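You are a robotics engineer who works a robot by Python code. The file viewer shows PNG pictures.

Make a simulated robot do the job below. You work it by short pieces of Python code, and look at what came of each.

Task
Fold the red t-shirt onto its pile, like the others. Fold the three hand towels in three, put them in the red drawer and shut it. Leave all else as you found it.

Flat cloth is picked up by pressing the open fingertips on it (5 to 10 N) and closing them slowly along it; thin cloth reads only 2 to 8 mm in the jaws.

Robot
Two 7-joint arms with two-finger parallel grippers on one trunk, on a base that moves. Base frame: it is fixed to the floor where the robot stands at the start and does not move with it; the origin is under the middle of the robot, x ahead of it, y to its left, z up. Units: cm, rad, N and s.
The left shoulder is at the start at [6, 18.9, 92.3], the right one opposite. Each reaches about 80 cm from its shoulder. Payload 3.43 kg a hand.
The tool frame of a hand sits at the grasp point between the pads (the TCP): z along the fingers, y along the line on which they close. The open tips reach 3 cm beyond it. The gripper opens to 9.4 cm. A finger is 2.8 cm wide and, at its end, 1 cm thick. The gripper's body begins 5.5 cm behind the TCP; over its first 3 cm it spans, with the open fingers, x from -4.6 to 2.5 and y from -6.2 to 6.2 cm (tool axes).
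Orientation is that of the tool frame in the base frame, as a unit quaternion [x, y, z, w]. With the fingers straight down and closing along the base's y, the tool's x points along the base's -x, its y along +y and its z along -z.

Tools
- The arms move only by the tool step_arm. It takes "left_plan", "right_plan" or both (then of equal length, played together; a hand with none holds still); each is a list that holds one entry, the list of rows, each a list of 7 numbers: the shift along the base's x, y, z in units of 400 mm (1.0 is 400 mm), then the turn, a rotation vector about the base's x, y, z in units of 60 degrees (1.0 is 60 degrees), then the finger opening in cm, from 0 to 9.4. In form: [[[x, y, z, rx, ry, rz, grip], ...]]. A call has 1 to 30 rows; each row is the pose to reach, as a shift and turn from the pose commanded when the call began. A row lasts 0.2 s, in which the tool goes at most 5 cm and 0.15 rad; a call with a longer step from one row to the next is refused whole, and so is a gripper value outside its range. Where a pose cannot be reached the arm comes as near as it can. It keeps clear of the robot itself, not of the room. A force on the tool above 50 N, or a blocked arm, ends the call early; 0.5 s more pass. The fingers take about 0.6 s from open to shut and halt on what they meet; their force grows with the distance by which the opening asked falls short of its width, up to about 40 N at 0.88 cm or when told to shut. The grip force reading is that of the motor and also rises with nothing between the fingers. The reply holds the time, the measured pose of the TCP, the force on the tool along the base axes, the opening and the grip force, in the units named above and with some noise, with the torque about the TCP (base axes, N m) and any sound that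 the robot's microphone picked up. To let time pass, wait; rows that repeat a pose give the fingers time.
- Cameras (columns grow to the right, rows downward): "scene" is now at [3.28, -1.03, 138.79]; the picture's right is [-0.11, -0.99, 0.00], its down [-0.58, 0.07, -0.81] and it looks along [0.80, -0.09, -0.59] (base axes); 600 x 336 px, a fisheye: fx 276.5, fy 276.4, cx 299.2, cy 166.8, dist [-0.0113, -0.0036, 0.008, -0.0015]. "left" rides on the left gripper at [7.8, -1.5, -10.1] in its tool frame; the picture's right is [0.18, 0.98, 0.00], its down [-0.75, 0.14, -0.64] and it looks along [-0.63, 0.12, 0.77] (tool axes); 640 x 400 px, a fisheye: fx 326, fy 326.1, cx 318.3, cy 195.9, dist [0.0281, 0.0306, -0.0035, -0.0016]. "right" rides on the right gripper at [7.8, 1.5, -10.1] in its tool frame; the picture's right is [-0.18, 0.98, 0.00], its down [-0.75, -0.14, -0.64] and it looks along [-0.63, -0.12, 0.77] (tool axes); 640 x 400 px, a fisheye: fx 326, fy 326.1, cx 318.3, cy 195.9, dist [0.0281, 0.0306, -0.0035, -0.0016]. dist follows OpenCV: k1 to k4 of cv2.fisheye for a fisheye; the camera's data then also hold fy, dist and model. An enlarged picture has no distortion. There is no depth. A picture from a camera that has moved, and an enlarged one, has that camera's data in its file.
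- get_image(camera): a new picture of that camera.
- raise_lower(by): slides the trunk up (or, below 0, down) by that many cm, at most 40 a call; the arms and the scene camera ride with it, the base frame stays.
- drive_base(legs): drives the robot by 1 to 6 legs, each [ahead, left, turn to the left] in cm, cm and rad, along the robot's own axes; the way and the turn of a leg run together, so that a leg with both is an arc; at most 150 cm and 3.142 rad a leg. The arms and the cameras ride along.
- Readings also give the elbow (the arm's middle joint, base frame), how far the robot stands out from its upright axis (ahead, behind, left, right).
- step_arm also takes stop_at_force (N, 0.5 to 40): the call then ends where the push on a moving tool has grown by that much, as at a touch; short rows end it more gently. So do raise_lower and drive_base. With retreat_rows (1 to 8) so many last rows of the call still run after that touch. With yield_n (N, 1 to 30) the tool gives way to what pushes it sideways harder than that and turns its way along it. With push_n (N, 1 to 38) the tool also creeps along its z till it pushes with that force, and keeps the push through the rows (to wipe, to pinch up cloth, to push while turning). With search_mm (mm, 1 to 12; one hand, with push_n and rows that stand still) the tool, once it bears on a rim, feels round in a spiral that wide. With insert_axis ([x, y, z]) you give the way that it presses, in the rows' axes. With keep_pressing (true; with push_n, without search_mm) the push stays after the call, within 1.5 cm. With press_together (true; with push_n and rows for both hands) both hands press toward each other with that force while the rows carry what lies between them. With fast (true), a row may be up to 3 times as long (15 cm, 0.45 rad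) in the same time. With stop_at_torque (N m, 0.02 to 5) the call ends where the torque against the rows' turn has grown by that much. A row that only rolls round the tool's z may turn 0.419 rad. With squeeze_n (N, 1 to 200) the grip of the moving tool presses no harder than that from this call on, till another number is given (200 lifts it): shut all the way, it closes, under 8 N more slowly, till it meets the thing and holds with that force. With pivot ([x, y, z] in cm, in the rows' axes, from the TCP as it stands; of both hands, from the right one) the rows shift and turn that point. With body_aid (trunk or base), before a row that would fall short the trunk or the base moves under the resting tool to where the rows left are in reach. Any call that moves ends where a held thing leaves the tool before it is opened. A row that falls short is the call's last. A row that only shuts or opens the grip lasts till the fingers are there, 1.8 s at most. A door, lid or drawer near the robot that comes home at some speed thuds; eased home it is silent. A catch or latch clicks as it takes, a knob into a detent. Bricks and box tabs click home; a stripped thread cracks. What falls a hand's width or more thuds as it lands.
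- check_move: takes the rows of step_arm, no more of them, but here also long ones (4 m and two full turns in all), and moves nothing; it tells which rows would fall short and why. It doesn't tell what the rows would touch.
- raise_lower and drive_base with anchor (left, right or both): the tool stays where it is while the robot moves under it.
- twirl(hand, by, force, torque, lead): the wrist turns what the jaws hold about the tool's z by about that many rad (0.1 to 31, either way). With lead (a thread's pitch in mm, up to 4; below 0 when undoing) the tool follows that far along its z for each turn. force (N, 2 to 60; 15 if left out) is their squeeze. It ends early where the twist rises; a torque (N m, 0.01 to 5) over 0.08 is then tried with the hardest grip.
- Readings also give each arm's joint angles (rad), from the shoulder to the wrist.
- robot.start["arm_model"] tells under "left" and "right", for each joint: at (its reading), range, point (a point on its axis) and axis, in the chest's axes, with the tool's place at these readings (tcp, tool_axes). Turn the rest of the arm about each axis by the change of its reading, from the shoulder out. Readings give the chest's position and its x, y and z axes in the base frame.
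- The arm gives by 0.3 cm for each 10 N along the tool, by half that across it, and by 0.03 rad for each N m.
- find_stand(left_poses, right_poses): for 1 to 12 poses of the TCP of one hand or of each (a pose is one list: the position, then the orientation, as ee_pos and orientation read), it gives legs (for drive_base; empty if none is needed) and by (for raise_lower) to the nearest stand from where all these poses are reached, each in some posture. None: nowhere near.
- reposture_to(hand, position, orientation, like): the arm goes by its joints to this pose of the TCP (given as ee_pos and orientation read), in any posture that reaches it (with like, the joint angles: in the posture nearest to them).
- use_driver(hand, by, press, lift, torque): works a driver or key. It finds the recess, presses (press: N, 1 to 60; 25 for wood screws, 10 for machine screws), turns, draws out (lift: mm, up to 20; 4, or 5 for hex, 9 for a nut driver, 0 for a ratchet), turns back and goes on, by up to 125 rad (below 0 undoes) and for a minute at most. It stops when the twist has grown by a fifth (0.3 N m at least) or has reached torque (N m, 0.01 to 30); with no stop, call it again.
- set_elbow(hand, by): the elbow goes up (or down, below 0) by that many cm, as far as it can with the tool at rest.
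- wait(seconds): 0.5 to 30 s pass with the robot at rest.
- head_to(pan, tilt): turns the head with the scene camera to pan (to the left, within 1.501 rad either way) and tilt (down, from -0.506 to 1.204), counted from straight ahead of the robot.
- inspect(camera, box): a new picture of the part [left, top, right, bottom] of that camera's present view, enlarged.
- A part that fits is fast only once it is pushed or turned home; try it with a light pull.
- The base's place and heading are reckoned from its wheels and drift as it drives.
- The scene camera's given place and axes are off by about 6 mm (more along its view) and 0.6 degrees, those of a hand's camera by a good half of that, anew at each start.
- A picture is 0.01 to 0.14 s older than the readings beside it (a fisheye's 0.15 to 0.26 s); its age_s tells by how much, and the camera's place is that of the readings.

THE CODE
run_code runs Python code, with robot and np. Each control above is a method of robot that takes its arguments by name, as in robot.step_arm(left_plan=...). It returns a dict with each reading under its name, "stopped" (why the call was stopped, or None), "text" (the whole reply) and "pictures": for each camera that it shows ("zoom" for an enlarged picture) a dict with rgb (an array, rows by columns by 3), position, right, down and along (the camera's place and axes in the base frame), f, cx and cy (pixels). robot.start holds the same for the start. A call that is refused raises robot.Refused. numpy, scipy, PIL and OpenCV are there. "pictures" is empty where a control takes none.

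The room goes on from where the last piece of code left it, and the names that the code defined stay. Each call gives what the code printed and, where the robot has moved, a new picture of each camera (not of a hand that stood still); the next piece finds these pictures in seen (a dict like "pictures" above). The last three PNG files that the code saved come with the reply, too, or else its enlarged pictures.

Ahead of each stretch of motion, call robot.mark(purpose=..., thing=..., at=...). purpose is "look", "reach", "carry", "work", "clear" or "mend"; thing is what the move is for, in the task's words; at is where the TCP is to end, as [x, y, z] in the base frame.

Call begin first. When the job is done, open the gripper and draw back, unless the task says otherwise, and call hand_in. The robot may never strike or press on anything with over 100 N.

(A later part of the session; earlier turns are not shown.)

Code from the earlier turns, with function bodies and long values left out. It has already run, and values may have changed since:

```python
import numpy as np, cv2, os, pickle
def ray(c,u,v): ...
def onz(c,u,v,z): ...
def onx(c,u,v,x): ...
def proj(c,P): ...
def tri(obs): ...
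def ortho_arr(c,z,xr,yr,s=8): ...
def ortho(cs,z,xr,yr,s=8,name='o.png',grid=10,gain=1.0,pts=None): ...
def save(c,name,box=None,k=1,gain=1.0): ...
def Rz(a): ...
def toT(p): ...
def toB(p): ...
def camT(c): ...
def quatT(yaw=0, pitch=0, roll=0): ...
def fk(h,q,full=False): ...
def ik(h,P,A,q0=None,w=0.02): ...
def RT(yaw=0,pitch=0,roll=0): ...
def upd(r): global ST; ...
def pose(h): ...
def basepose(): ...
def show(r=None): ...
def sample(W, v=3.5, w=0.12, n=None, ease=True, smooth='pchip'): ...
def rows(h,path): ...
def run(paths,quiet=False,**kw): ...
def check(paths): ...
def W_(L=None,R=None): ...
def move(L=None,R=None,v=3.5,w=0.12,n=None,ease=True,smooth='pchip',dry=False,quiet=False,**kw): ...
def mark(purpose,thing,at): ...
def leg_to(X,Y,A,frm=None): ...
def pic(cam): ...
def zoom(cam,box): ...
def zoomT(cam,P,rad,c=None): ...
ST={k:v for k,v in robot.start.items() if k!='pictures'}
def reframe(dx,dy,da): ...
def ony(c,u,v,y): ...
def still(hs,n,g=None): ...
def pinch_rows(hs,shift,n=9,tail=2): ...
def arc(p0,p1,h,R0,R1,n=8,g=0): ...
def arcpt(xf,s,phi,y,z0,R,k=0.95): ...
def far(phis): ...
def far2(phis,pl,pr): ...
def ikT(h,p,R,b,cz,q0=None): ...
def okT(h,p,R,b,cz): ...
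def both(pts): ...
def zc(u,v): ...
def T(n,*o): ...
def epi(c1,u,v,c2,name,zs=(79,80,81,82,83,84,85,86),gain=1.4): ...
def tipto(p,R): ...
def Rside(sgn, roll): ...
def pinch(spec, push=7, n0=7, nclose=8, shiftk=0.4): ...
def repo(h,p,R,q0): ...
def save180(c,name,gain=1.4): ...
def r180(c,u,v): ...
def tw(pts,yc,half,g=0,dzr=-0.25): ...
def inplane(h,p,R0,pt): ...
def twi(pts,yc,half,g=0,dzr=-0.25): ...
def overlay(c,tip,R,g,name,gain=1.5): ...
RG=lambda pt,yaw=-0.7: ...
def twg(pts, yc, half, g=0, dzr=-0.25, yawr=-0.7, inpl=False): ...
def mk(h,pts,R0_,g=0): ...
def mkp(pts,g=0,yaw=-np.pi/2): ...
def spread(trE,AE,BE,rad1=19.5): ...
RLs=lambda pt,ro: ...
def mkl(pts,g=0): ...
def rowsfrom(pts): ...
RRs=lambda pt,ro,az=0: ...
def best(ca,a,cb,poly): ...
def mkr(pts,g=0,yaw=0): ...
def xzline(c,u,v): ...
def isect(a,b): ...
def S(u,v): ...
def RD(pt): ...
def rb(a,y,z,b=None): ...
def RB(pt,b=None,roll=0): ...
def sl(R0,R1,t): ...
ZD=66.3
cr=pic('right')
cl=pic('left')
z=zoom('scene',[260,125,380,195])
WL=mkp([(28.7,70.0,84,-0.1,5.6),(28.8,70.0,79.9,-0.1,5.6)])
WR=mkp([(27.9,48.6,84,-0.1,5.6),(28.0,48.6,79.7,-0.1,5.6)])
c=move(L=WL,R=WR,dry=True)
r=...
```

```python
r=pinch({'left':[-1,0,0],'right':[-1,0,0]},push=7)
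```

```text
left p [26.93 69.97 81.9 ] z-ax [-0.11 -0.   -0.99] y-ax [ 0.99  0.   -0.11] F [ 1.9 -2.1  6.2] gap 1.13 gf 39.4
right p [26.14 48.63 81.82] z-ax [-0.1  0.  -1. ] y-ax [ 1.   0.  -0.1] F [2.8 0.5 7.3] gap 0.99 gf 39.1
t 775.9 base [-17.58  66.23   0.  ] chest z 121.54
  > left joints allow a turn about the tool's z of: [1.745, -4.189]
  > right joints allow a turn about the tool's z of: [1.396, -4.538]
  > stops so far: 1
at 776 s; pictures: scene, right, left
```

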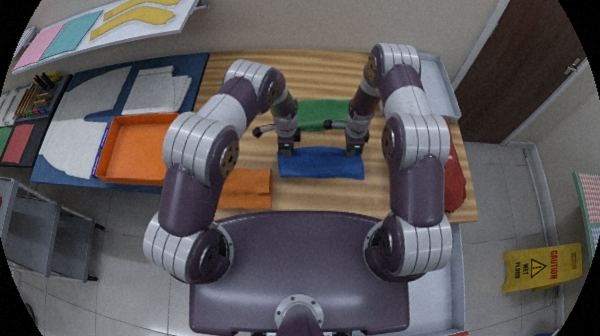

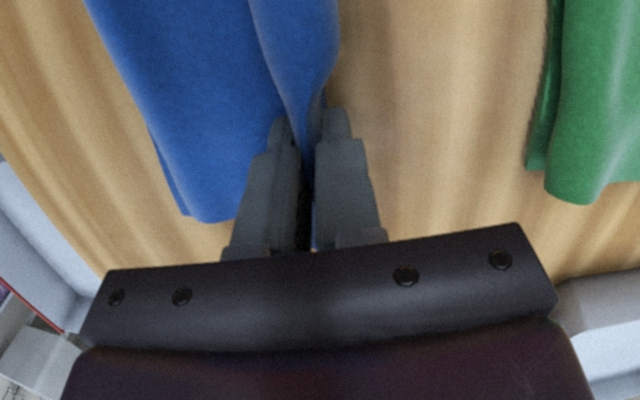

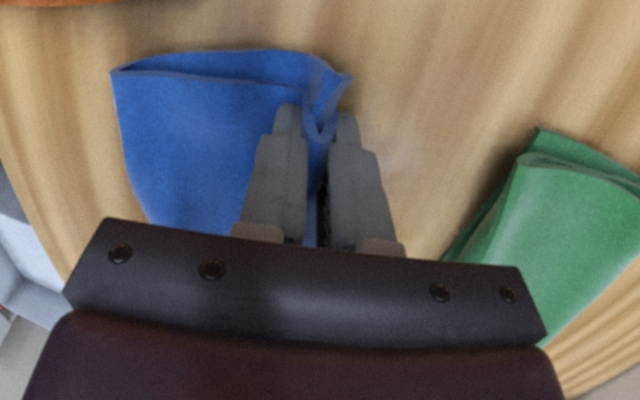

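```python
def tips(h):
    p,R=pose(h);return p+3*R[:,2]
tl,tr=tips('left'),tips('right');print(tl,tr);sp=np.linalg.norm((tl-tr)[:2]);print(sp)
b=basepose()
def both(pts,sp,dx=0):
    # pts in robot frame: (ahead, y centre, z, pitch[,grip]) ; returns waypoint lists
    L=[];R_=[]
    for q in pts:
        A=RB(q[3]);g=q[4] if len(q)>4 else 0
        L.append((tipto(rb(q[0]+dx/2,q[1]+sp/2,q[2]+0.12),A),A,g));R_.append((tipto(rb(q[0]-dx/2,q[1]-sp/2,q[2]-0.12),A),A,g))
    return L,R_
a0=(tl[0]+tr[0])/2-b[0];y0=(tl[1]+tr[1])/2-b[1];print(a0,y0)
L1,R1=both([(a0-1.5,y0,83,-0.1),(a0-5.5,y0,89,-0.13)],sp,dx=tl[0]-tr[0])
L2,R2=both([(a0-6.5,y0*0.6,96,-0.15),(37,0,101.5,-0.15)],sp)
WL=L1+L2;WR=R1+R2
c=move(L=WL,R=WR,v=2.5,dry=True);print(c['text'][:300])
if 'every row' in c['text']:
    mark('carry','blue hand towel',WL[-1][0])
    r=move(L=WL,R=WR,v=2.5);print(ST['right_joint angles'],ST['left_joint angles'])
```

```text
[26.61 69.97 78.92] [25.85 48.64 78.83]
21.336893248147636
43.80850741518781 -6.919395113921112
13 rows: every row is in reach
every row is in reach
left p [ 19.67  77.04 104.37] z-ax [-0.14  0.01 -0.99] y-ax [ 0.99  0.01 -0.14] F [-0.1 -0.8 -0.4] gap 1.11 gf 38.4
right p [ 19.71  55.73 104.09] z-ax [-0.15 -0.   -0.99] y-ax [ 0.99  0.01 -0.15] F [ 0.   0.1 -0.8] gap 0.97 gf 37.2
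t 778.9 base [-17.59  66.22   0.  ] chest z 121.53
  > left joints allow a turn about the tool's z of: [1.571, -4.363]
  > right joints allow a turn about the tool's z of: [1.222, -4.712]
  > stops so far: 1
[-0.243, 0.466, 0.152, 2.032, 0.052, 0.635, 1.766] [-0.239, 0.223, 0.576, 1.772, 0.044, 0.712, -1.365]
at 779 s; pictures: scene, right, left
```

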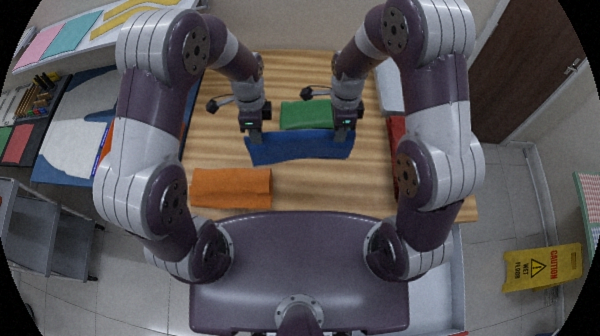

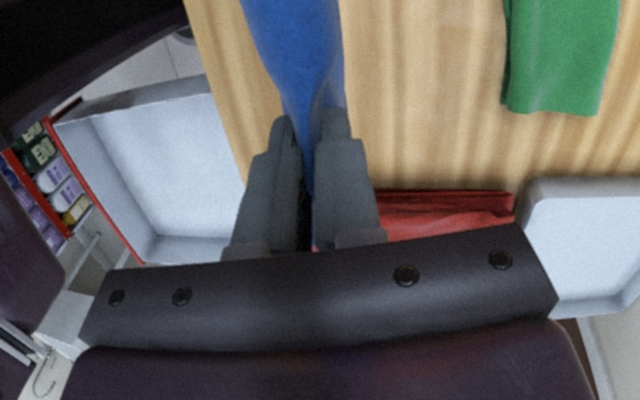

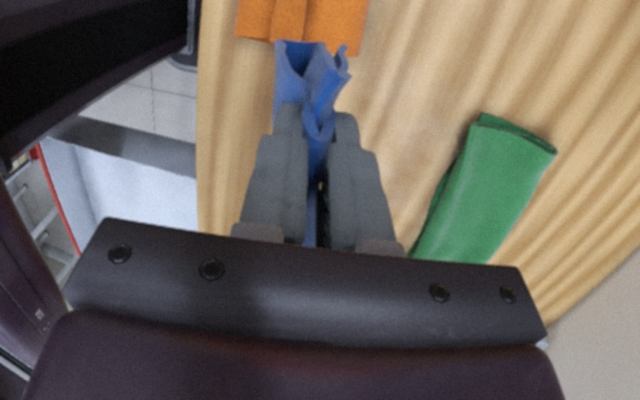

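```python
z=zoom('scene',[235,105,370,185]);save(z,'a.png',gain=1.8)
z2=zoom('left',[250,20,380,170]);save(z2,'b.png',gain=1.5)
cs=pic('scene');cl=pic('left')
for u,v in ((254,165),(300,157),(349,157)): print(np.round(onx(cs,u,v,18.5),1))
```

```text
[18.5 80.6 85.5]
[18.5 66.1 91.3]
[18.5 51.7 91.4]
at 780 s; pictures: a.png, b.png
```

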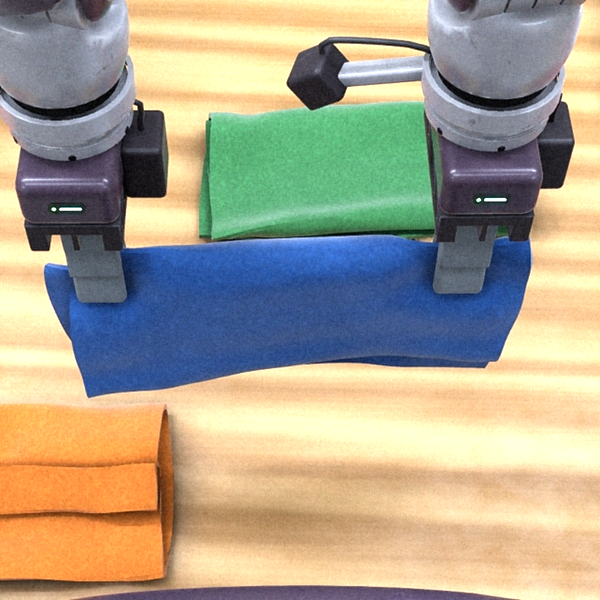

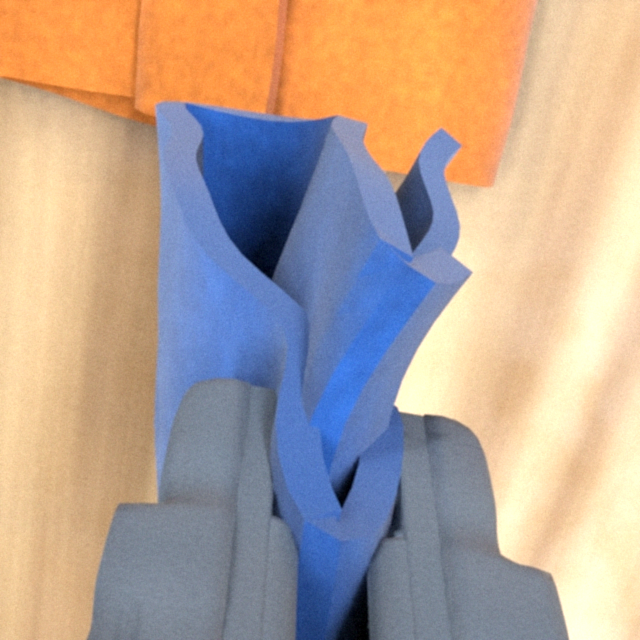

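```python
T('left lower corner',(z,87,397),(z2,160,103))
T('inner corner',(z,45,264),(z2,470,272))
for u,v in ((300,362),(510,358),(490,366)):
    print([np.round(onx(z,u,v,x),1) for x in (17.5,18.5,19.5,20.5)])
print(tips('left'),tips('right'))
```

```text
left lower corner [14.61 79.45 92.83] [0.09, 0.09]
inner corner [ 19.88  80.88 101.37] [0.18, 0.18]
[array([17.5, 65.3, 92.4]), array([18.5, 65.3, 90.3]), array([19.5, 65.3, 88.2]), array([20.5, 65.3, 86.1])]
[array([17.5, 51.3, 93.1]), array([18.5, 50.9, 91. ]), array([19.5, 50.5, 89. ]), array([20.5, 50. , 86.9])]
[array([17.5, 52.5, 91.8]), array([18.5, 52.1, 89.7]), array([19.5, 51.7, 87.7]), array([20.5, 51.3, 85.6])]
[ 19.24  77.05 101.4 ] [ 19.26  55.71 101.12]
at 780 s; pictures: none, as the robot has not moved
```

```python
mark('carry','blue hand towel',(-21.5,23,104))
r=upd(robot.drive_base(legs=[leg_to(-21.0,60.5,-np.pi/2-0.03)]));show(r)
```

```text
left p [-11.87  22.87 104.36] z-ax [ 0.01  0.14 -0.99] y-ax [-0.04 -0.99 -0.14] F [-1.9  0.5 -0.7] gap 1.11 gf 37.7
right p [-33.21  23.84 104.07] z-ax [ 0.01  0.15 -0.99] y-ax [-0.04 -0.99 -0.16] F [ 1.3 -1.1 -0.9] gap 0.94 gf 37.8
t 783.8 base [-20.95  60.29  -1.61] chest z 121.55
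  > stops so far: 1
at 784 s; pictures: scene, right, left
```

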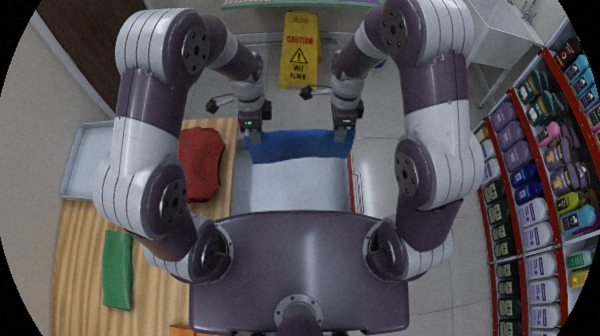

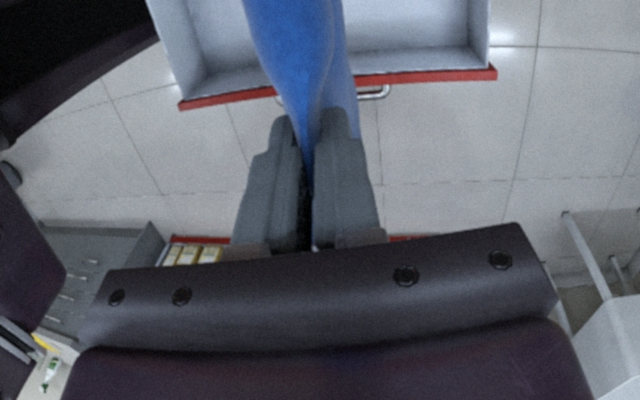

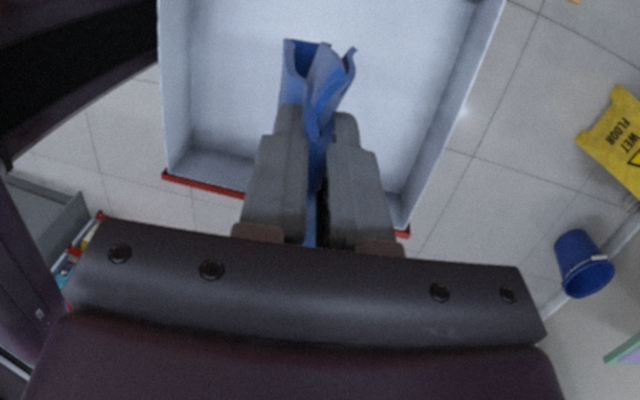

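```python
cr=pic('right');cl=pic('left');cs=pic('scene')
def torb(P):
    b=basepose();return np.round(Rz(-b[2])@(np.array(P)-[b[0],b[1],0]),1)
for n,c,u,v,zz in (('floor near/front',cr,208,74,ZD),('floor far/front',cr,469,46,ZD),('floor near/front L',cl,192,148,ZD),('floor far/front L',cl,403,194,ZD),('front top near',cr,178,103,75.4),('front top far',cr,497,72,75.4),('tbl',cs,238,118,78.4),('tbl',cs,230,214,78.4),('far wall floor L',cl,478,2,ZD),('near wall floor L',cl,188,2,ZD)):
    print(n,torb(onz(c,u,v,zz)))
print(torb(tips('left')),torb(tips('right')))
```

```text
floor near/front [ 11.2 -16.   66.3]
floor far/front [ 52.2 -16.5  66.3]
floor near/front L [ 11.5 -16.5  66.3]
floor far/front L [ 52.4 -15.6  66.3]
front top near [ 10.1 -16.7  75.4]
front top far [ 53.5 -17.2  75.4]
tbl [58.6 23.3 78.4]
tbl [21.5 22.5 78.4]
far wall floor L [52.3 19.4 66.3]
near wall floor L [10.8 10.5 66.3]
[ 36.6  10.7 101.4] [ 36.5 -10.6 101.1]
at 784 s; pictures: none, as the robot has not moved
```

```python
yc=1.0
P1=[(35,yc*0.5,92,-0.2),(31.5,yc,82.5,-0.28),(31.5,yc,78.2,-0.28),(34,yc,75.4,-0.27),(38.5,yc,71.4,-0.23),(42.3,yc,68.3,-0.2)]
WL,WR=both(P1,sp)
b=basepose()
for w,w2 in zip(WL,WR): print(okT('left',w[0],w[1],b,121.5),okT('right',w2[0],w2[1],b,121.5))
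c=move(L=WL,R=WR,v=2.2,dry=True);print(c['text'][:300])
```

```text
(np.True_, array([-0.23,  0.52,  0.54,  1.79,  0.09,  0.49, -1.43])) (np.True_, array([-0.25,  0.6 ,  0.42,  1.85,  0.11,  0.47,  1.72]))
(np.True_, array([-0.22,  0.74,  0.71,  1.6 ,  0.17,  0.37, -1.51])) (np.True_, array([-0.28,  0.9 ,  0.43,  1.77,  0.24,  0.32,  1.61]))
(np.True_, array([-0.22,  0.87,  0.74,  1.48,  0.19,  0.34, -1.53])) (np.True_, array([-0.28,  1.06,  0.4 ,  1.69,  0.28,  0.28,  1.57]))
(np.True_, array([-0.21,  1.04,  0.62,  1.39,  0.16,  0.36, -1.52])) (np.True_, array([-0.26,  1.17,  0.37,  1.54,  0.22,  0.32,  1.62]))
(np.True_, array([-0.19,  1.28,  0.44,  1.24,  0.11,  0.41, -1.49])) (np.True_, array([-0.24,  1.35,  0.3 ,  1.32,  0.14,  0.4 ,  1.67]))
(np.True_, array([-0.17,  1.48,  0.3 ,  1.08,  0.07,  0.49, -1.47])) (np.True_, array([-0.22,  1.54,  0.2 ,  1.12,  0.09,  0.49,  1.7 ]))
20 rows: every row is in reach
every row is in reach
at 784 s; pictures: scene
```

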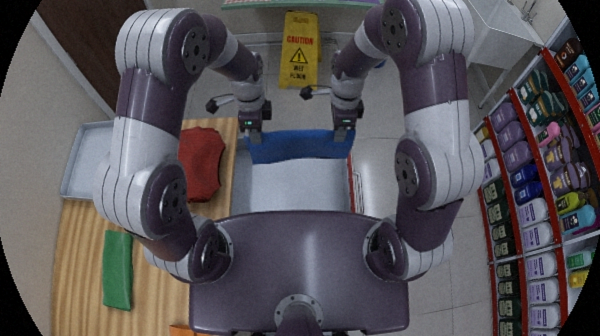

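```python
mark('carry','blue hand towel',WL[-1][0])
r=move(L=WL,R=WR,v=2.0)
z=zoom('scene',[235,125,365,215]);save(z,'a.png',gain=1.4)
```

```text
left p [-11.3   16.97  71.32] z-ax [ 0.01  0.2  -0.98] y-ax [-0.05 -0.98 -0.2 ] F [-1.1  0.3 -0.7] gap 1.11 gf 38.1
right p [-32.45  17.94  71.13] z-ax [ 0.01  0.2  -0.98] y-ax [-0.04 -0.98 -0.2 ] F [ 0.8  0.1 -1.2] gap 0.94 gf 38.0
t 789.8 base [-20.94  60.29  -1.61] chest z 121.53
  > left joints allow a turn about the tool's z of: [1.396, -4.363]
  > right joints allow a turn about the tool's z of: [1.222, -4.712]
  > stops so far: 1
at 790 s; pictures: scene, right, left, a.png
```

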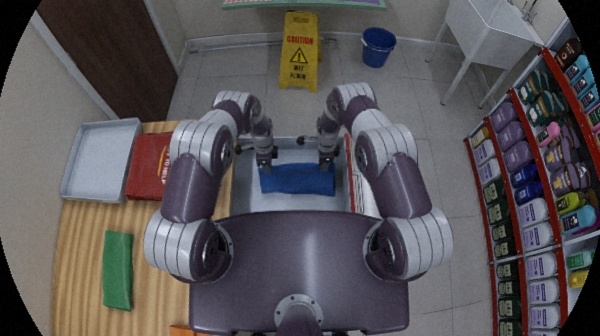

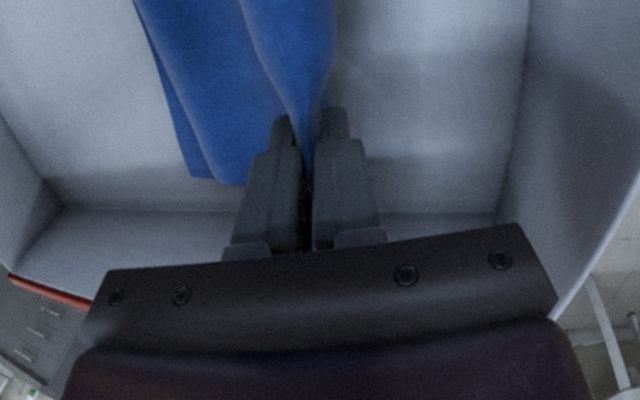

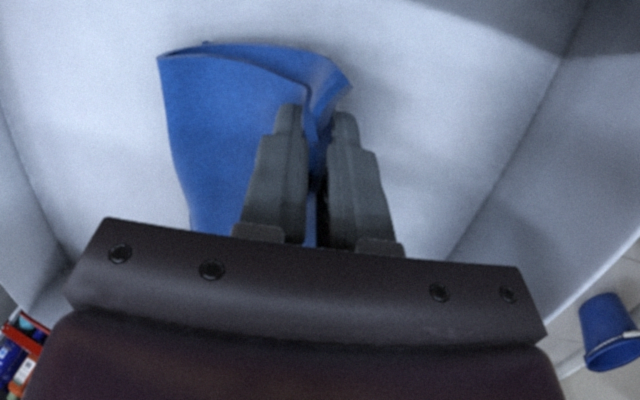

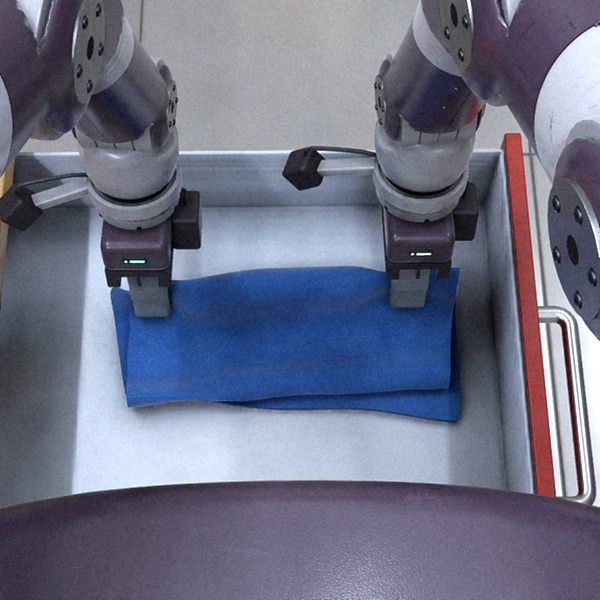

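```python
P2=[(42.9,yc,68.2,-0.2,2.2),(44.0,yc,68.3,-0.17,5.0),(44.6,yc,70.0,-0.15,5.4),(44.8,yc,76,-0.14,5.4)]
WL,WR=both(P2,sp)
c=move(L=WL,R=WR,v=1.0,dry=True);print(c['text'][:200])
mark('clear','blue hand towel',WL[-1][0])
if 'every row' in c['text']:
    L0,R0=both(P2[:2],sp);r=move(L=L0,R=R0,n=5,ease=False,quiet=True)
    L0,R0=both(P2[2:]+[(45,-2,86,-0.1,5.4),(46,-6,93,-0.1,5.4)],sp)
    r=move(L=L0,R=R0,v=3)
z=zoom('scene',[235,125,365,215]);save(z,'a.png',gain=1.4)
```

```text
12 rows: every row is in reach
every row is in reach
left p [-18.39  13.77  96.1 ] z-ax [ 0.   0.1 -1. ] y-ax [-0.04 -0.99 -0.1 ] F [-0.1  0.  -0.5] gap 5.4 gf 0.0
right p [-39.67  14.78  95.88] z-ax [ 0.01  0.1  -1.  ] y-ax [-0.04 -0.99 -0.1 ] F [-0.1  0.  -1. ] gap 5.38 gf 0.1
t 794.0 base [-20.94  60.29  -1.61] chest z 121.53
  > left joints allow a turn about the tool's z of: [1.571, -4.189]
  > right joints allow a turn about the tool's z of: [1.396, -4.538]
  > stops so far: 1
at 794 s; pictures: scene, right, left, a.png
```

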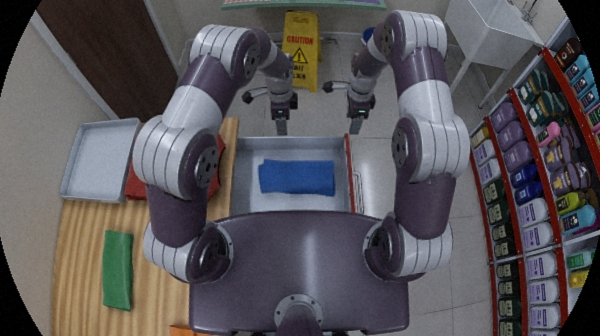

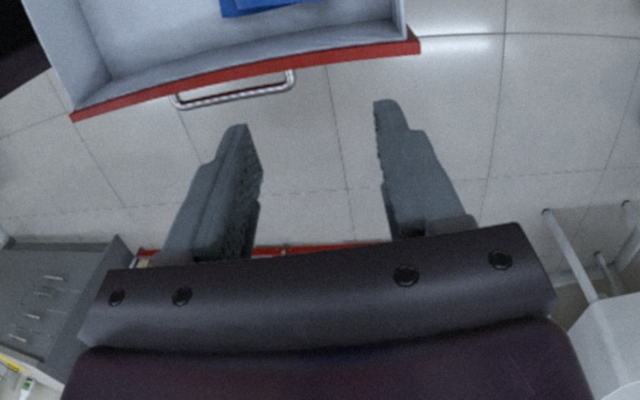

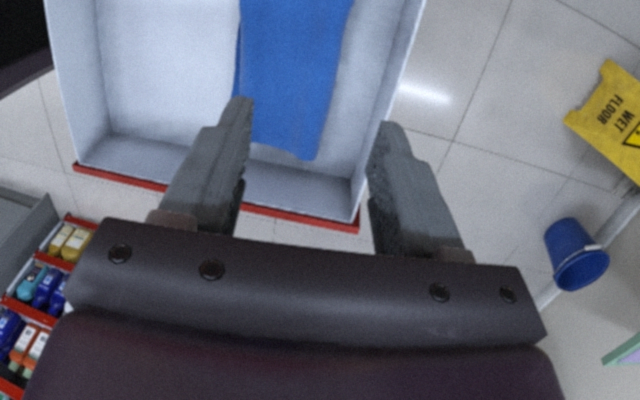

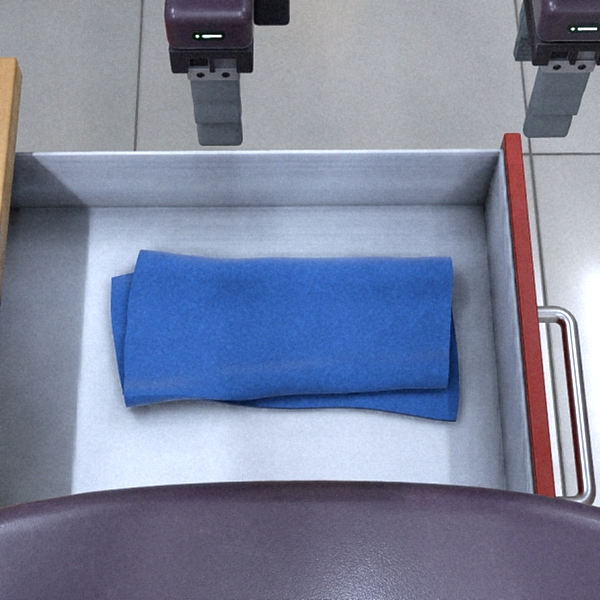

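```python
for n,u,v in (('far L',139,250),('far R',453,257),('near L',125,406),('near R top',447,388),('near R bot',457,421),('far mid',290,257),('near mid',290,408),('inner',111,277)):
    print(n,torb(onz(z,u,v,ZD+0.7)))
for bx in (-8,-5,-2):
    for h,y in (('left',70.5),('right',48.5)):
        A=RT(-np.pi/2,-0.1);print(bx,h,okT(h,tipto((47.5,y,78.4),A),A,(bx,66,0),121.5))
```

```text
far L [46.7 13.7 67. ]
far R [ 46.1 -13.5  67. ]
near L [32.6 14.1 67. ]
near R top [ 34.1 -12.4  67. ]
near R bot [ 31.3 -13.1  67. ]
far mid [46.1  0.6 67. ]
near mid [32.4  0.6 67. ]
inner [44.2 16.  67. ]
-8 left (np.True_, array([-0.27,  1.59, -0.01,  0.74,  0.03,  0.92, -1.32]))
-8 right (np.True_, array([-0.03,  1.48,  0.05,  0.91,  0.  ,  0.8 ,  1.59]))
-5 left (np.True_, array([-0.29,  1.42,  0.12,  0.95,  0.04,  0.76, -1.32]))
-5 right (np.True_, array([-0.03,  1.35,  0.14,  1.09,  0.  ,  0.66,  1.6 ]))
-2 left (np.True_, array([-0.3 ,  1.3 ,  0.21,  1.1 ,  0.05,  0.63, -1.31]))
-2 right (np.True_, array([-0.03,  1.25,  0.22,  1.23,  0.01,  0.54,  1.6 ]))
at 794 s; pictures: none, as the robot has not moved
```

```python
mark('reach','green hand towel',(41,60,96))
r=upd(robot.drive_base(legs=[leg_to(-5.5,66,0)]));show(r)
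cr=pic('right');cl=pic('left');cs=pic('scene')
ortho([cl],79.3,(30,56),(52,82),s=26,name='a.png',grid=5,gain=1.2)
ortho([cr],79.3,(30,56),(36,60),s=26,name='b.png',grid=5,gain=1.2)
z=zoom('scene',[260,95,380,175]);save(z,'c.png',gain=1.2)
```

```text
left p [41.27 70.51 96.11] z-ax [-0.1  0.  -1. ] y-ax [ 1.   -0.01 -0.1 ] F [-0.3 -0.4 -0.2] gap 5.4 gf 0.1
right p [41.08 49.21 95.92] z-ax [-0.1  0.  -1. ] y-ax [ 1.   -0.01 -0.1 ] F [ 0.1 -0.3 -0.8] gap 5.38 gf 0.0
t 798.5 base [-5.34 66.38 -0.01] chest z 121.53
  > stops so far: 1
at 798 s; pictures: scene, right, left, a.png, b.png, c.png
```

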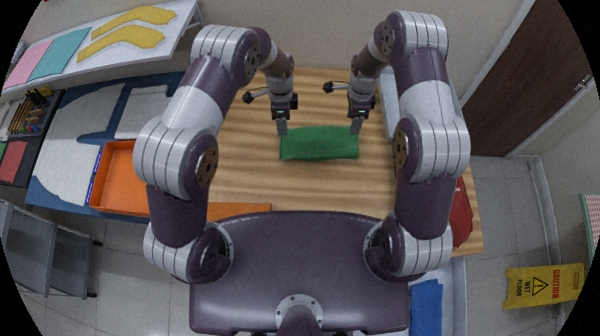

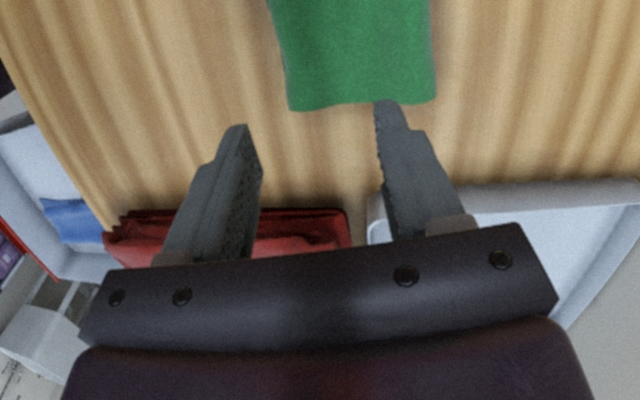

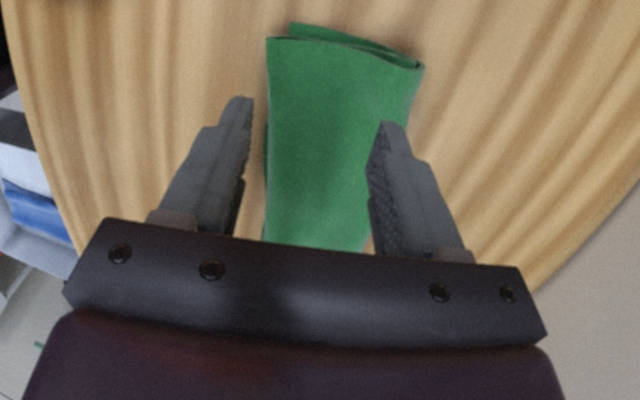

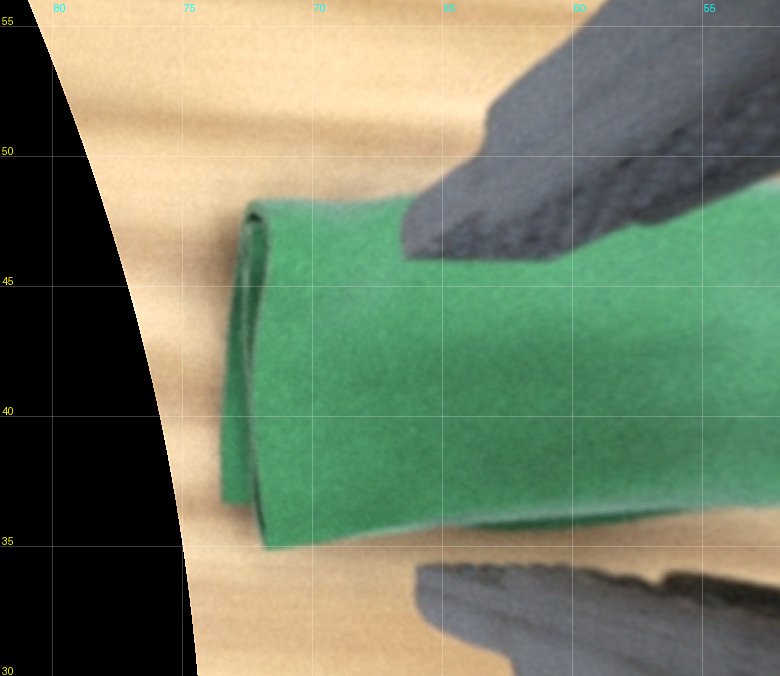

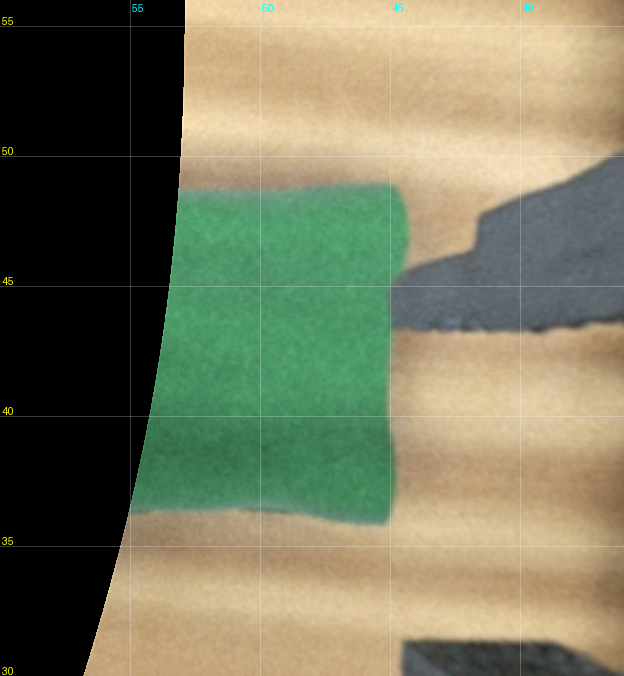

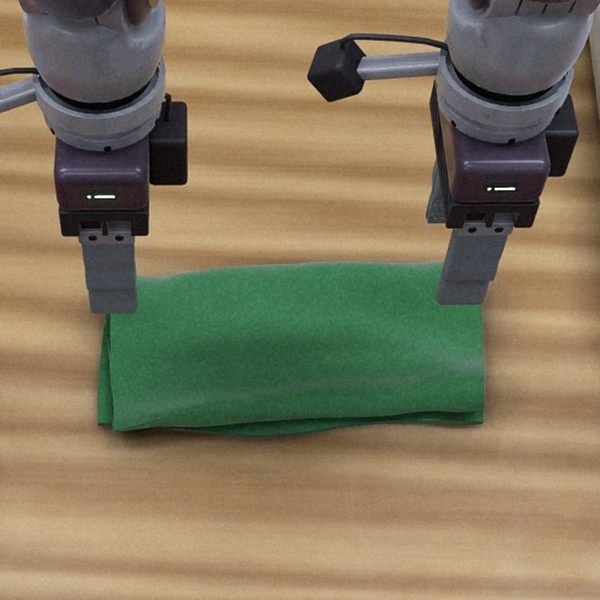

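```python
WL=mkp([(45.2,69.6,86,-0.1,5.4),(46.35,69.4,80.3,-0.1,5.4)]);WR=mkp([(45.6,48.2,86,-0.1,5.4),(46.85,48.0,80.0,-0.1,5.4)])
c=move(L=WL,R=WR,dry=True);print(c['text'][:200])
mark('reach','green hand towel',WL[-1][0])
if 'every row' in c['text']: r=move(L=WL,R=WR,v=3)
```

```text
7 rows: every row is in reach
every row is in reach
left p [46.66 69.5  83.29] z-ax [-0.1  0.  -1. ] y-ax [ 1.   0.  -0.1] F [-0.1  0.  -0.4] gap 5.4 gf 0.0
right p [47.14 48.   83.01] z-ax [-0.1  0.  -1. ] y-ax [ 1.   0.  -0.1] F [ 0.5 -0.2 -0.4] gap 5.38 gf 0.1
t 801.0 base [-5.34 66.37 -0.01] chest z 121.53
  > left joints allow a turn about the tool's z of: [1.571, -4.189]
  > right joints allow a turn about the tool's z of: [1.396, -4.538]
  > stops so far: 1
at 801 s; pictures: scene, right, left
```

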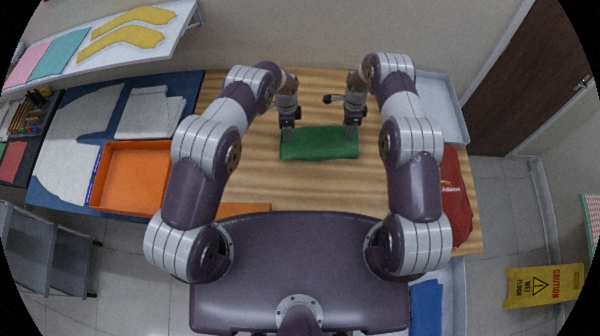

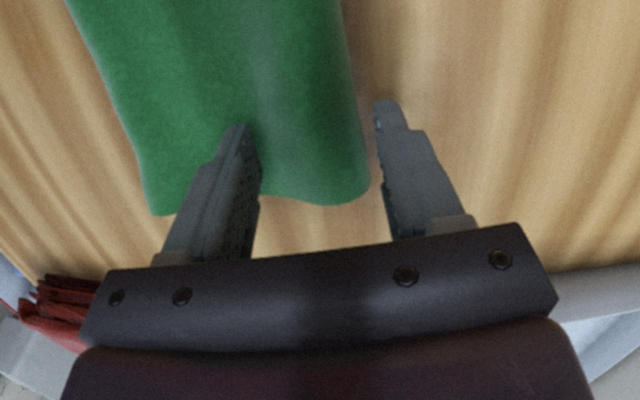

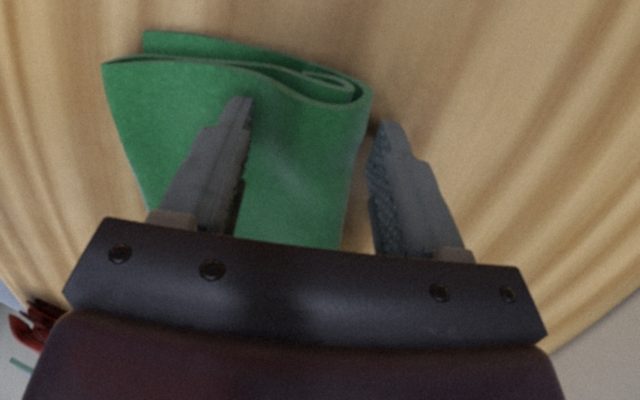

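```python
r=pinch({'left':[-1,0,0],'right':[-1,0,0]},push=7)
```

```text
left p [44.53 69.41 82.29] z-ax [-0.09 -0.   -1.  ] y-ax [ 1.    0.   -0.09] F [ 2.2 -4.1  7.9] gap 1.01 gf 36.9
right p [45.06 48.09 81.76] z-ax [-0.1 -0.  -1. ] y-ax [ 1.  -0.  -0.1] F [3.4 3.8 5.9] gap 0.99 gf 38.3
t 804.7 base [-5.34 66.37 -0.01] chest z 121.52
  > left joints allow a turn about the tool's z of: [1.571, -4.189]
  > right joints allow a turn about the tool's z of: [1.396, -4.538]
  > stops so far: 1
at 805 s; pictures: scene, right, left
```

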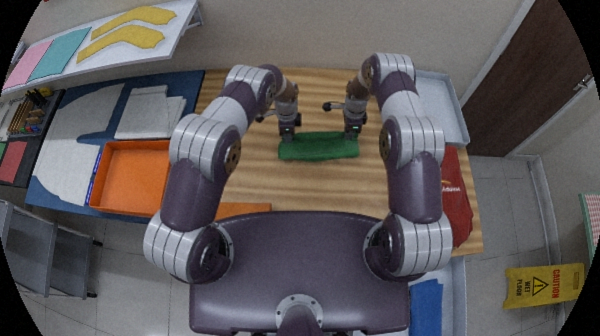

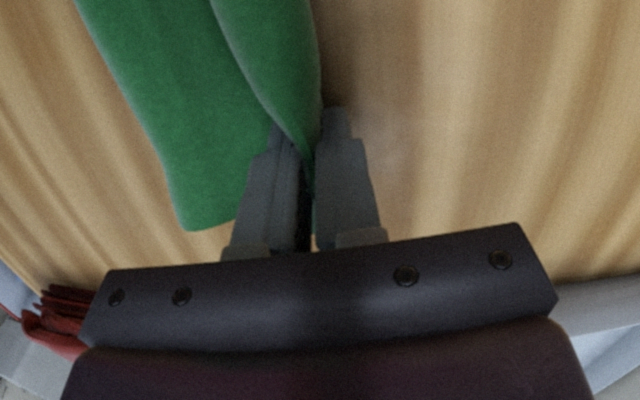

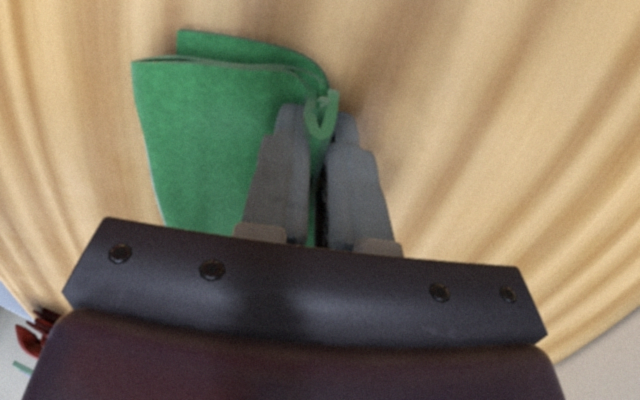

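```python
tl,tr=tips('left'),tips('right');sp=np.linalg.norm((tl-tr)[:2])-0.15
l_,r_=torb(tl),torb(tr);print(l_,r_,sp)
a0=(l_[0]+r_[0])/2;y0=(l_[1]+r_[1])/2
L1,R1=both([(a0-1.5,y0,83,-0.1),(a0-5.5,y0,89,-0.13)],sp,dx=l_[0]-r_[0])
L2,R2=both([(a0-8.5,y0*0.6,96,-0.15),(37,0,101.5,-0.15)],sp)
WL=L1+L2;WR=R1+R2
c=move(L=WL,R=WR,v=2.5,dry=True);print(c['text'][:300])
if 'every row' in c['text']:
    mark('carry','green hand towel',WL[-1][0])
    r=move(L=WL,R=WR,v=2.5)
z=zoom('scene',[235,105,370,185]);save(z,'a.png',gain=1.6)
z2=zoom('left',[240,20,390,170]);save(z2,'b.png',gain=1.5)
```

```text
[49.6  3.3 79.3] [ 50.2 -18.   78.8] 21.158669229261783
14 rows: every row is in reach
every row is in reach
left p [ 32.04  76.93 104.28] z-ax [-0.15  0.   -0.99] y-ax [ 0.99 -0.   -0.15] F [-0.5 -1.4 -0.8] gap 0.97 gf 34.9
right p [ 31.89  55.6  104.08] z-ax [-0.15 -0.   -0.99] y-ax [ 0.99 -0.01 -0.15] F [ 0.9  0.6 -1. ] gap 0.94 gf 37.2
t 811.5 base [-5.34 66.37 -0.01] chest z 121.51
  > left joints allow a turn about the tool's z of: [1.571, -4.363]
  > right joints allow a turn about the tool's z of: [1.222, -4.712]
  > stops so far: 1
at 813 s; pictures: scene, right, left, a.png, b.png
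```

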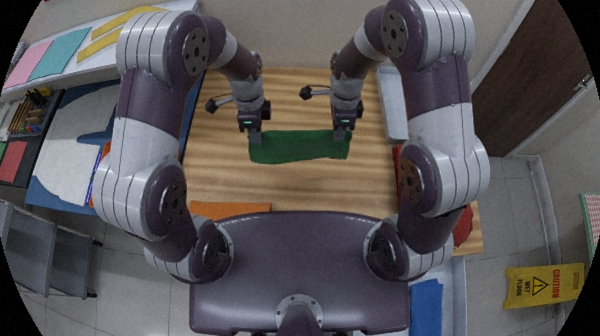

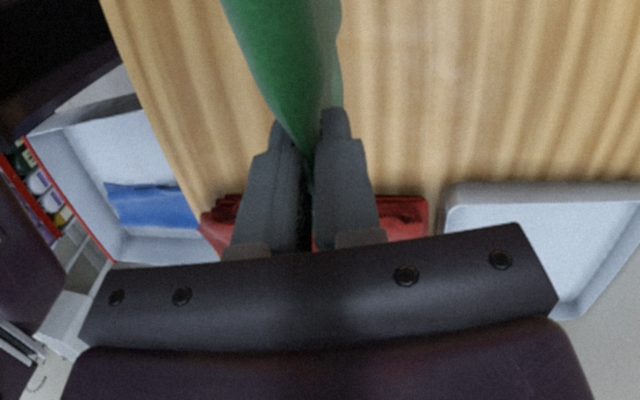

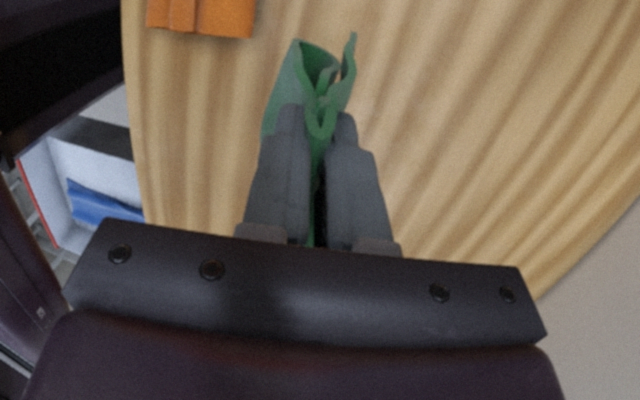

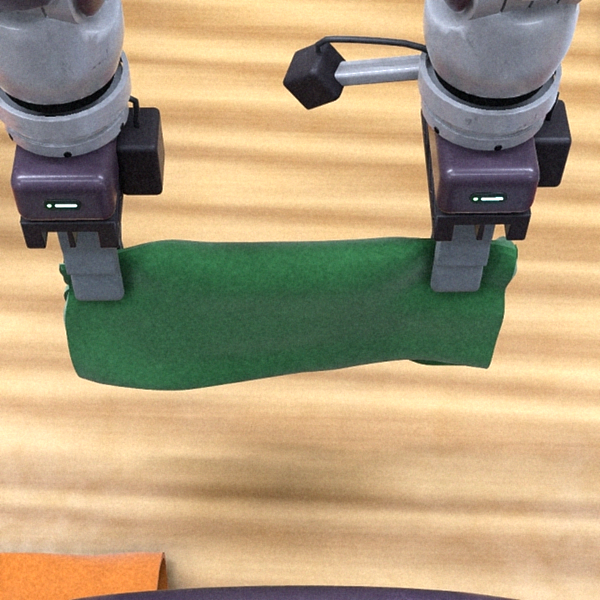

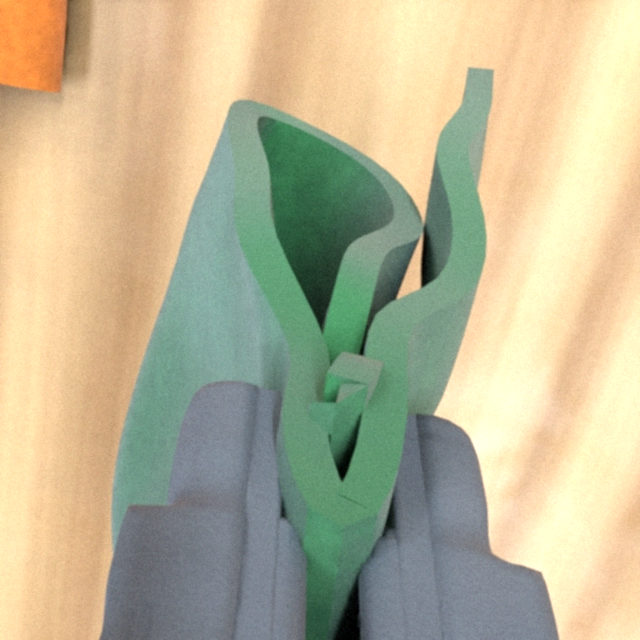

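```python
mark('carry','green hand towel',(-21.5,40,104))
r=upd(robot.drive_base(legs=[leg_to(-19.8,76.8,-1.605)]));show(r)
cr=pic('right');cl=pic('left');cs=pic('scene')
```

```text
left p [-10.31  39.23 104.26] z-ax [ 0.01  0.16 -0.99] y-ax [-0.03 -0.99 -0.16] F [-0.4  0.1 -0.7] gap 0.97 gf 34.9
right p [-31.63  39.94 104.09] z-ax [ 0.    0.15 -0.99] y-ax [-0.03 -0.99 -0.15] F [ 0.4 -0.3 -0.9] gap 0.92 gf 36.6
t 817.5 base [-20.32  76.93  -1.6 ] chest z 121.53
  > stops so far: 1
  > cut short: leg 1
at 818 s; pictures: scene, right, left
```

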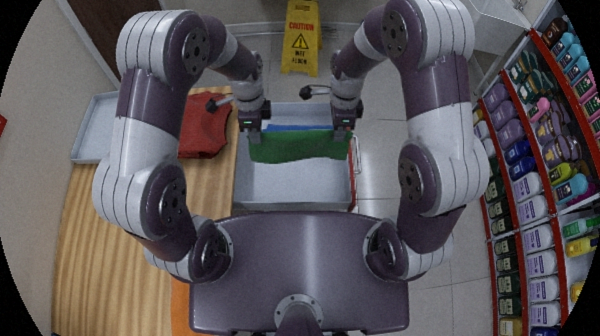

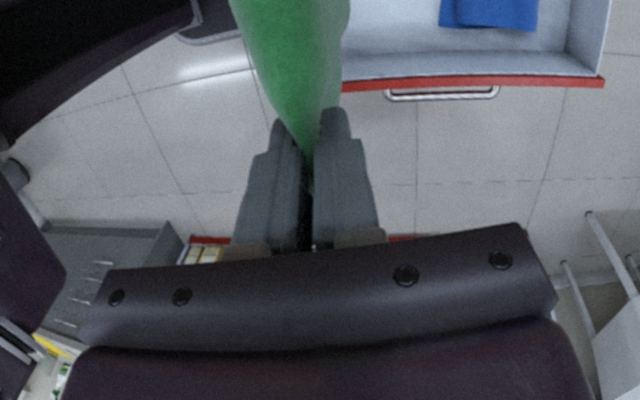

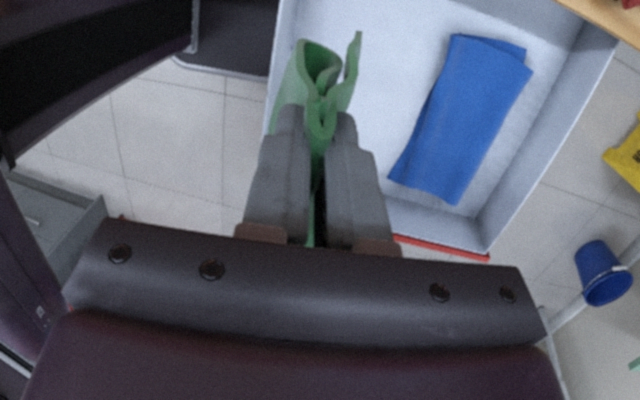

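```python
print(r['stopped']);print(r['text'][:600]);print('...');print(r['text'][-500:])
for n,c,u,v,zz in (('floor far/front',cr,565,52,ZD),('floor far/front L',cl,476,217,ZD),('front top far',cr,604,80,75.4),('tbl',cs,240,90,78.4),('tbl',cs,231,214,78.4),('near wall top L',cl,278,5,74.3),('near wall top L',cl,264,130,74.3),('near wall top s',cs,290,211,74.3),('blue near R',cl,388,178,67),('blue near L',cl,451,35,67),('blue near R r',cr,438,27,67),('tblL',cl,558,0,78.4),('tblL',cl,639,48,78.4)):
    print(n,torb(onz(c,u,v,zz)))
```

```text
None
t: 817.5
left_ee_pos: [65.89, 14.54, 104.26]
left_orientation: [0.988, -0.133, 0.011, -0.078]
left_wrist_force: [-0.4, 0.1, -0.7]
left_torque: [-0.03, -0.05, 0.21]
left_finger_gap: 0.97
left_grip_force: 34.9
left_joint angles: [-0.23, 0.218, 0.606, 1.738, 0.052, 0.735, -1.375]
left_elbow: [73.62, 27.09, 145.31]
right_ee_pos: [45.35, 20.3, 104.09]
right_orientation: [0.988, -0.135, 0.009, -0.076]
right_wrist_force: [0.4, -0.3, -0.9]
right_torque: [0.07, -0.02, 0.2]
right_finger_gap: 0.92
right_grip_force: 36.6
right_joint angles: [-0.244, 0.408, 0.269, 1.953, 0.056, 0.66, 1.765]
right_elbow: [4
...
ht_torque: [0.07, -0.02, 0.2]
right_finger_gap: 0.92
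right_grip_force: 36.6
right_joint angles: [-0.244, 0.408, 0.269, 1.953, 0.056, 0.66, 1.765]
right_elbow: [45.1, 33.72, 146.3]
trunk travel left (down, up): [-78.8, 20.2]
robot x, y, heading: [65.13, 53.54, -1.84]
stands out: [45.0, 26.0, 27.0, 27.0]
chest position: [65.48, 53.09, 121.53]
chest axes: [[-0.2718, -0.9624, -0.0016], [0.9624, -0.2718, -0.0003], [-0.0001, -0.0016, 1.0]]
head pan, tilt: [0.002, 1.15]
stops so far: 1
cut short: leg 1
floor far/front [ 68.1 -17.2  66.3]
floor far/front L [ 68.1 -16.1  66.3]
front top far [ 69.5 -17.9  75.4]
tbl [72.9 24.2 78.4]
tbl [22.  22.4 78.4]
near wall top L [27.1 13.1 74.3]
near wall top L [27.3 -4.5 74.3]
near wall top s [24.3  3.4 74.3]
blue near R [ 48.3 -12.2  67. ]
blue near L [49.8 13.9 67. ]
blue near R r [ 48.  -13.1  67. ]
tblL [56.9 23.  78.4]
tblL [69.8 22.9 78.4]
at 818 s; pictures: none, as the robot has not moved
```

```python
save(cl,'a.png',box=(0,0,320,240),k=3,gain=2.2);save(cr,'b.png',box=(0,0,320,240),k=3,gain=2.2)
for zz in (5,10,20,30):
    print(zz,torb(onz(cl,178,64,zz)),torb(onz(cr,180,38,zz)),torb(onz(cl,266,77,zz)),torb(onz(cr,238,37,zz)))
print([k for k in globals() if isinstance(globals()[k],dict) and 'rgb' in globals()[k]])
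print(robot.start['text'][:1500])
```

```text
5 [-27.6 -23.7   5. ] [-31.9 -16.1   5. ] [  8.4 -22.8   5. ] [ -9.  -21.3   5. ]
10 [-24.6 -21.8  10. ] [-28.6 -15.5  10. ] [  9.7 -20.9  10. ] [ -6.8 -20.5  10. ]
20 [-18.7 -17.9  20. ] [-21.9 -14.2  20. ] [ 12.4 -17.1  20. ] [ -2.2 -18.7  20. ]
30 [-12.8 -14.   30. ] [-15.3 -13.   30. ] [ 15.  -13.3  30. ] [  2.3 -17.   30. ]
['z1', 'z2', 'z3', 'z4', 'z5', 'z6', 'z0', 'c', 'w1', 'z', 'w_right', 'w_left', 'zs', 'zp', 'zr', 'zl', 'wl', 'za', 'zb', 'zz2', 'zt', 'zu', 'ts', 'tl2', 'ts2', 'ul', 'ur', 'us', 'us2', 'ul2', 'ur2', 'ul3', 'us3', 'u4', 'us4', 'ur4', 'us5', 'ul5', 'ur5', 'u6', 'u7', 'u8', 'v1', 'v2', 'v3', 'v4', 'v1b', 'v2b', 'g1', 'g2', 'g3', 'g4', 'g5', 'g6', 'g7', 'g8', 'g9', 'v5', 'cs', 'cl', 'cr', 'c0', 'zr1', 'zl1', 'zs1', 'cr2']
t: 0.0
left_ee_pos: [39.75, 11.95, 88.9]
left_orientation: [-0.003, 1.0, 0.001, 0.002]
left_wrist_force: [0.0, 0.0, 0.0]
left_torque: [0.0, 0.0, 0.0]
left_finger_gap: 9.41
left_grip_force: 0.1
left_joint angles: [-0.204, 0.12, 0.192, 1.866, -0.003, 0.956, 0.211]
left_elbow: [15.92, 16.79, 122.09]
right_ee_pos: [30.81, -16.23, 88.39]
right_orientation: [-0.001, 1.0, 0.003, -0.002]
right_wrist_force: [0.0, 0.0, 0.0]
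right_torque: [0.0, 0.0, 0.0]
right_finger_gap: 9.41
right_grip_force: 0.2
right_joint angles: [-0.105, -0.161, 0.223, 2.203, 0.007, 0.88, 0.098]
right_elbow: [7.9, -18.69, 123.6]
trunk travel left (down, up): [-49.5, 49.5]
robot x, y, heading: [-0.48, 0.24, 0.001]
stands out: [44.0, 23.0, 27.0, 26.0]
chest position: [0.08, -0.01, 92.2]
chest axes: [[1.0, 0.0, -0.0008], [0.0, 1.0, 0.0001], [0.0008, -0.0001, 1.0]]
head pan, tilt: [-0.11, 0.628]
at 818 s; pictures: a.png, b.png
```

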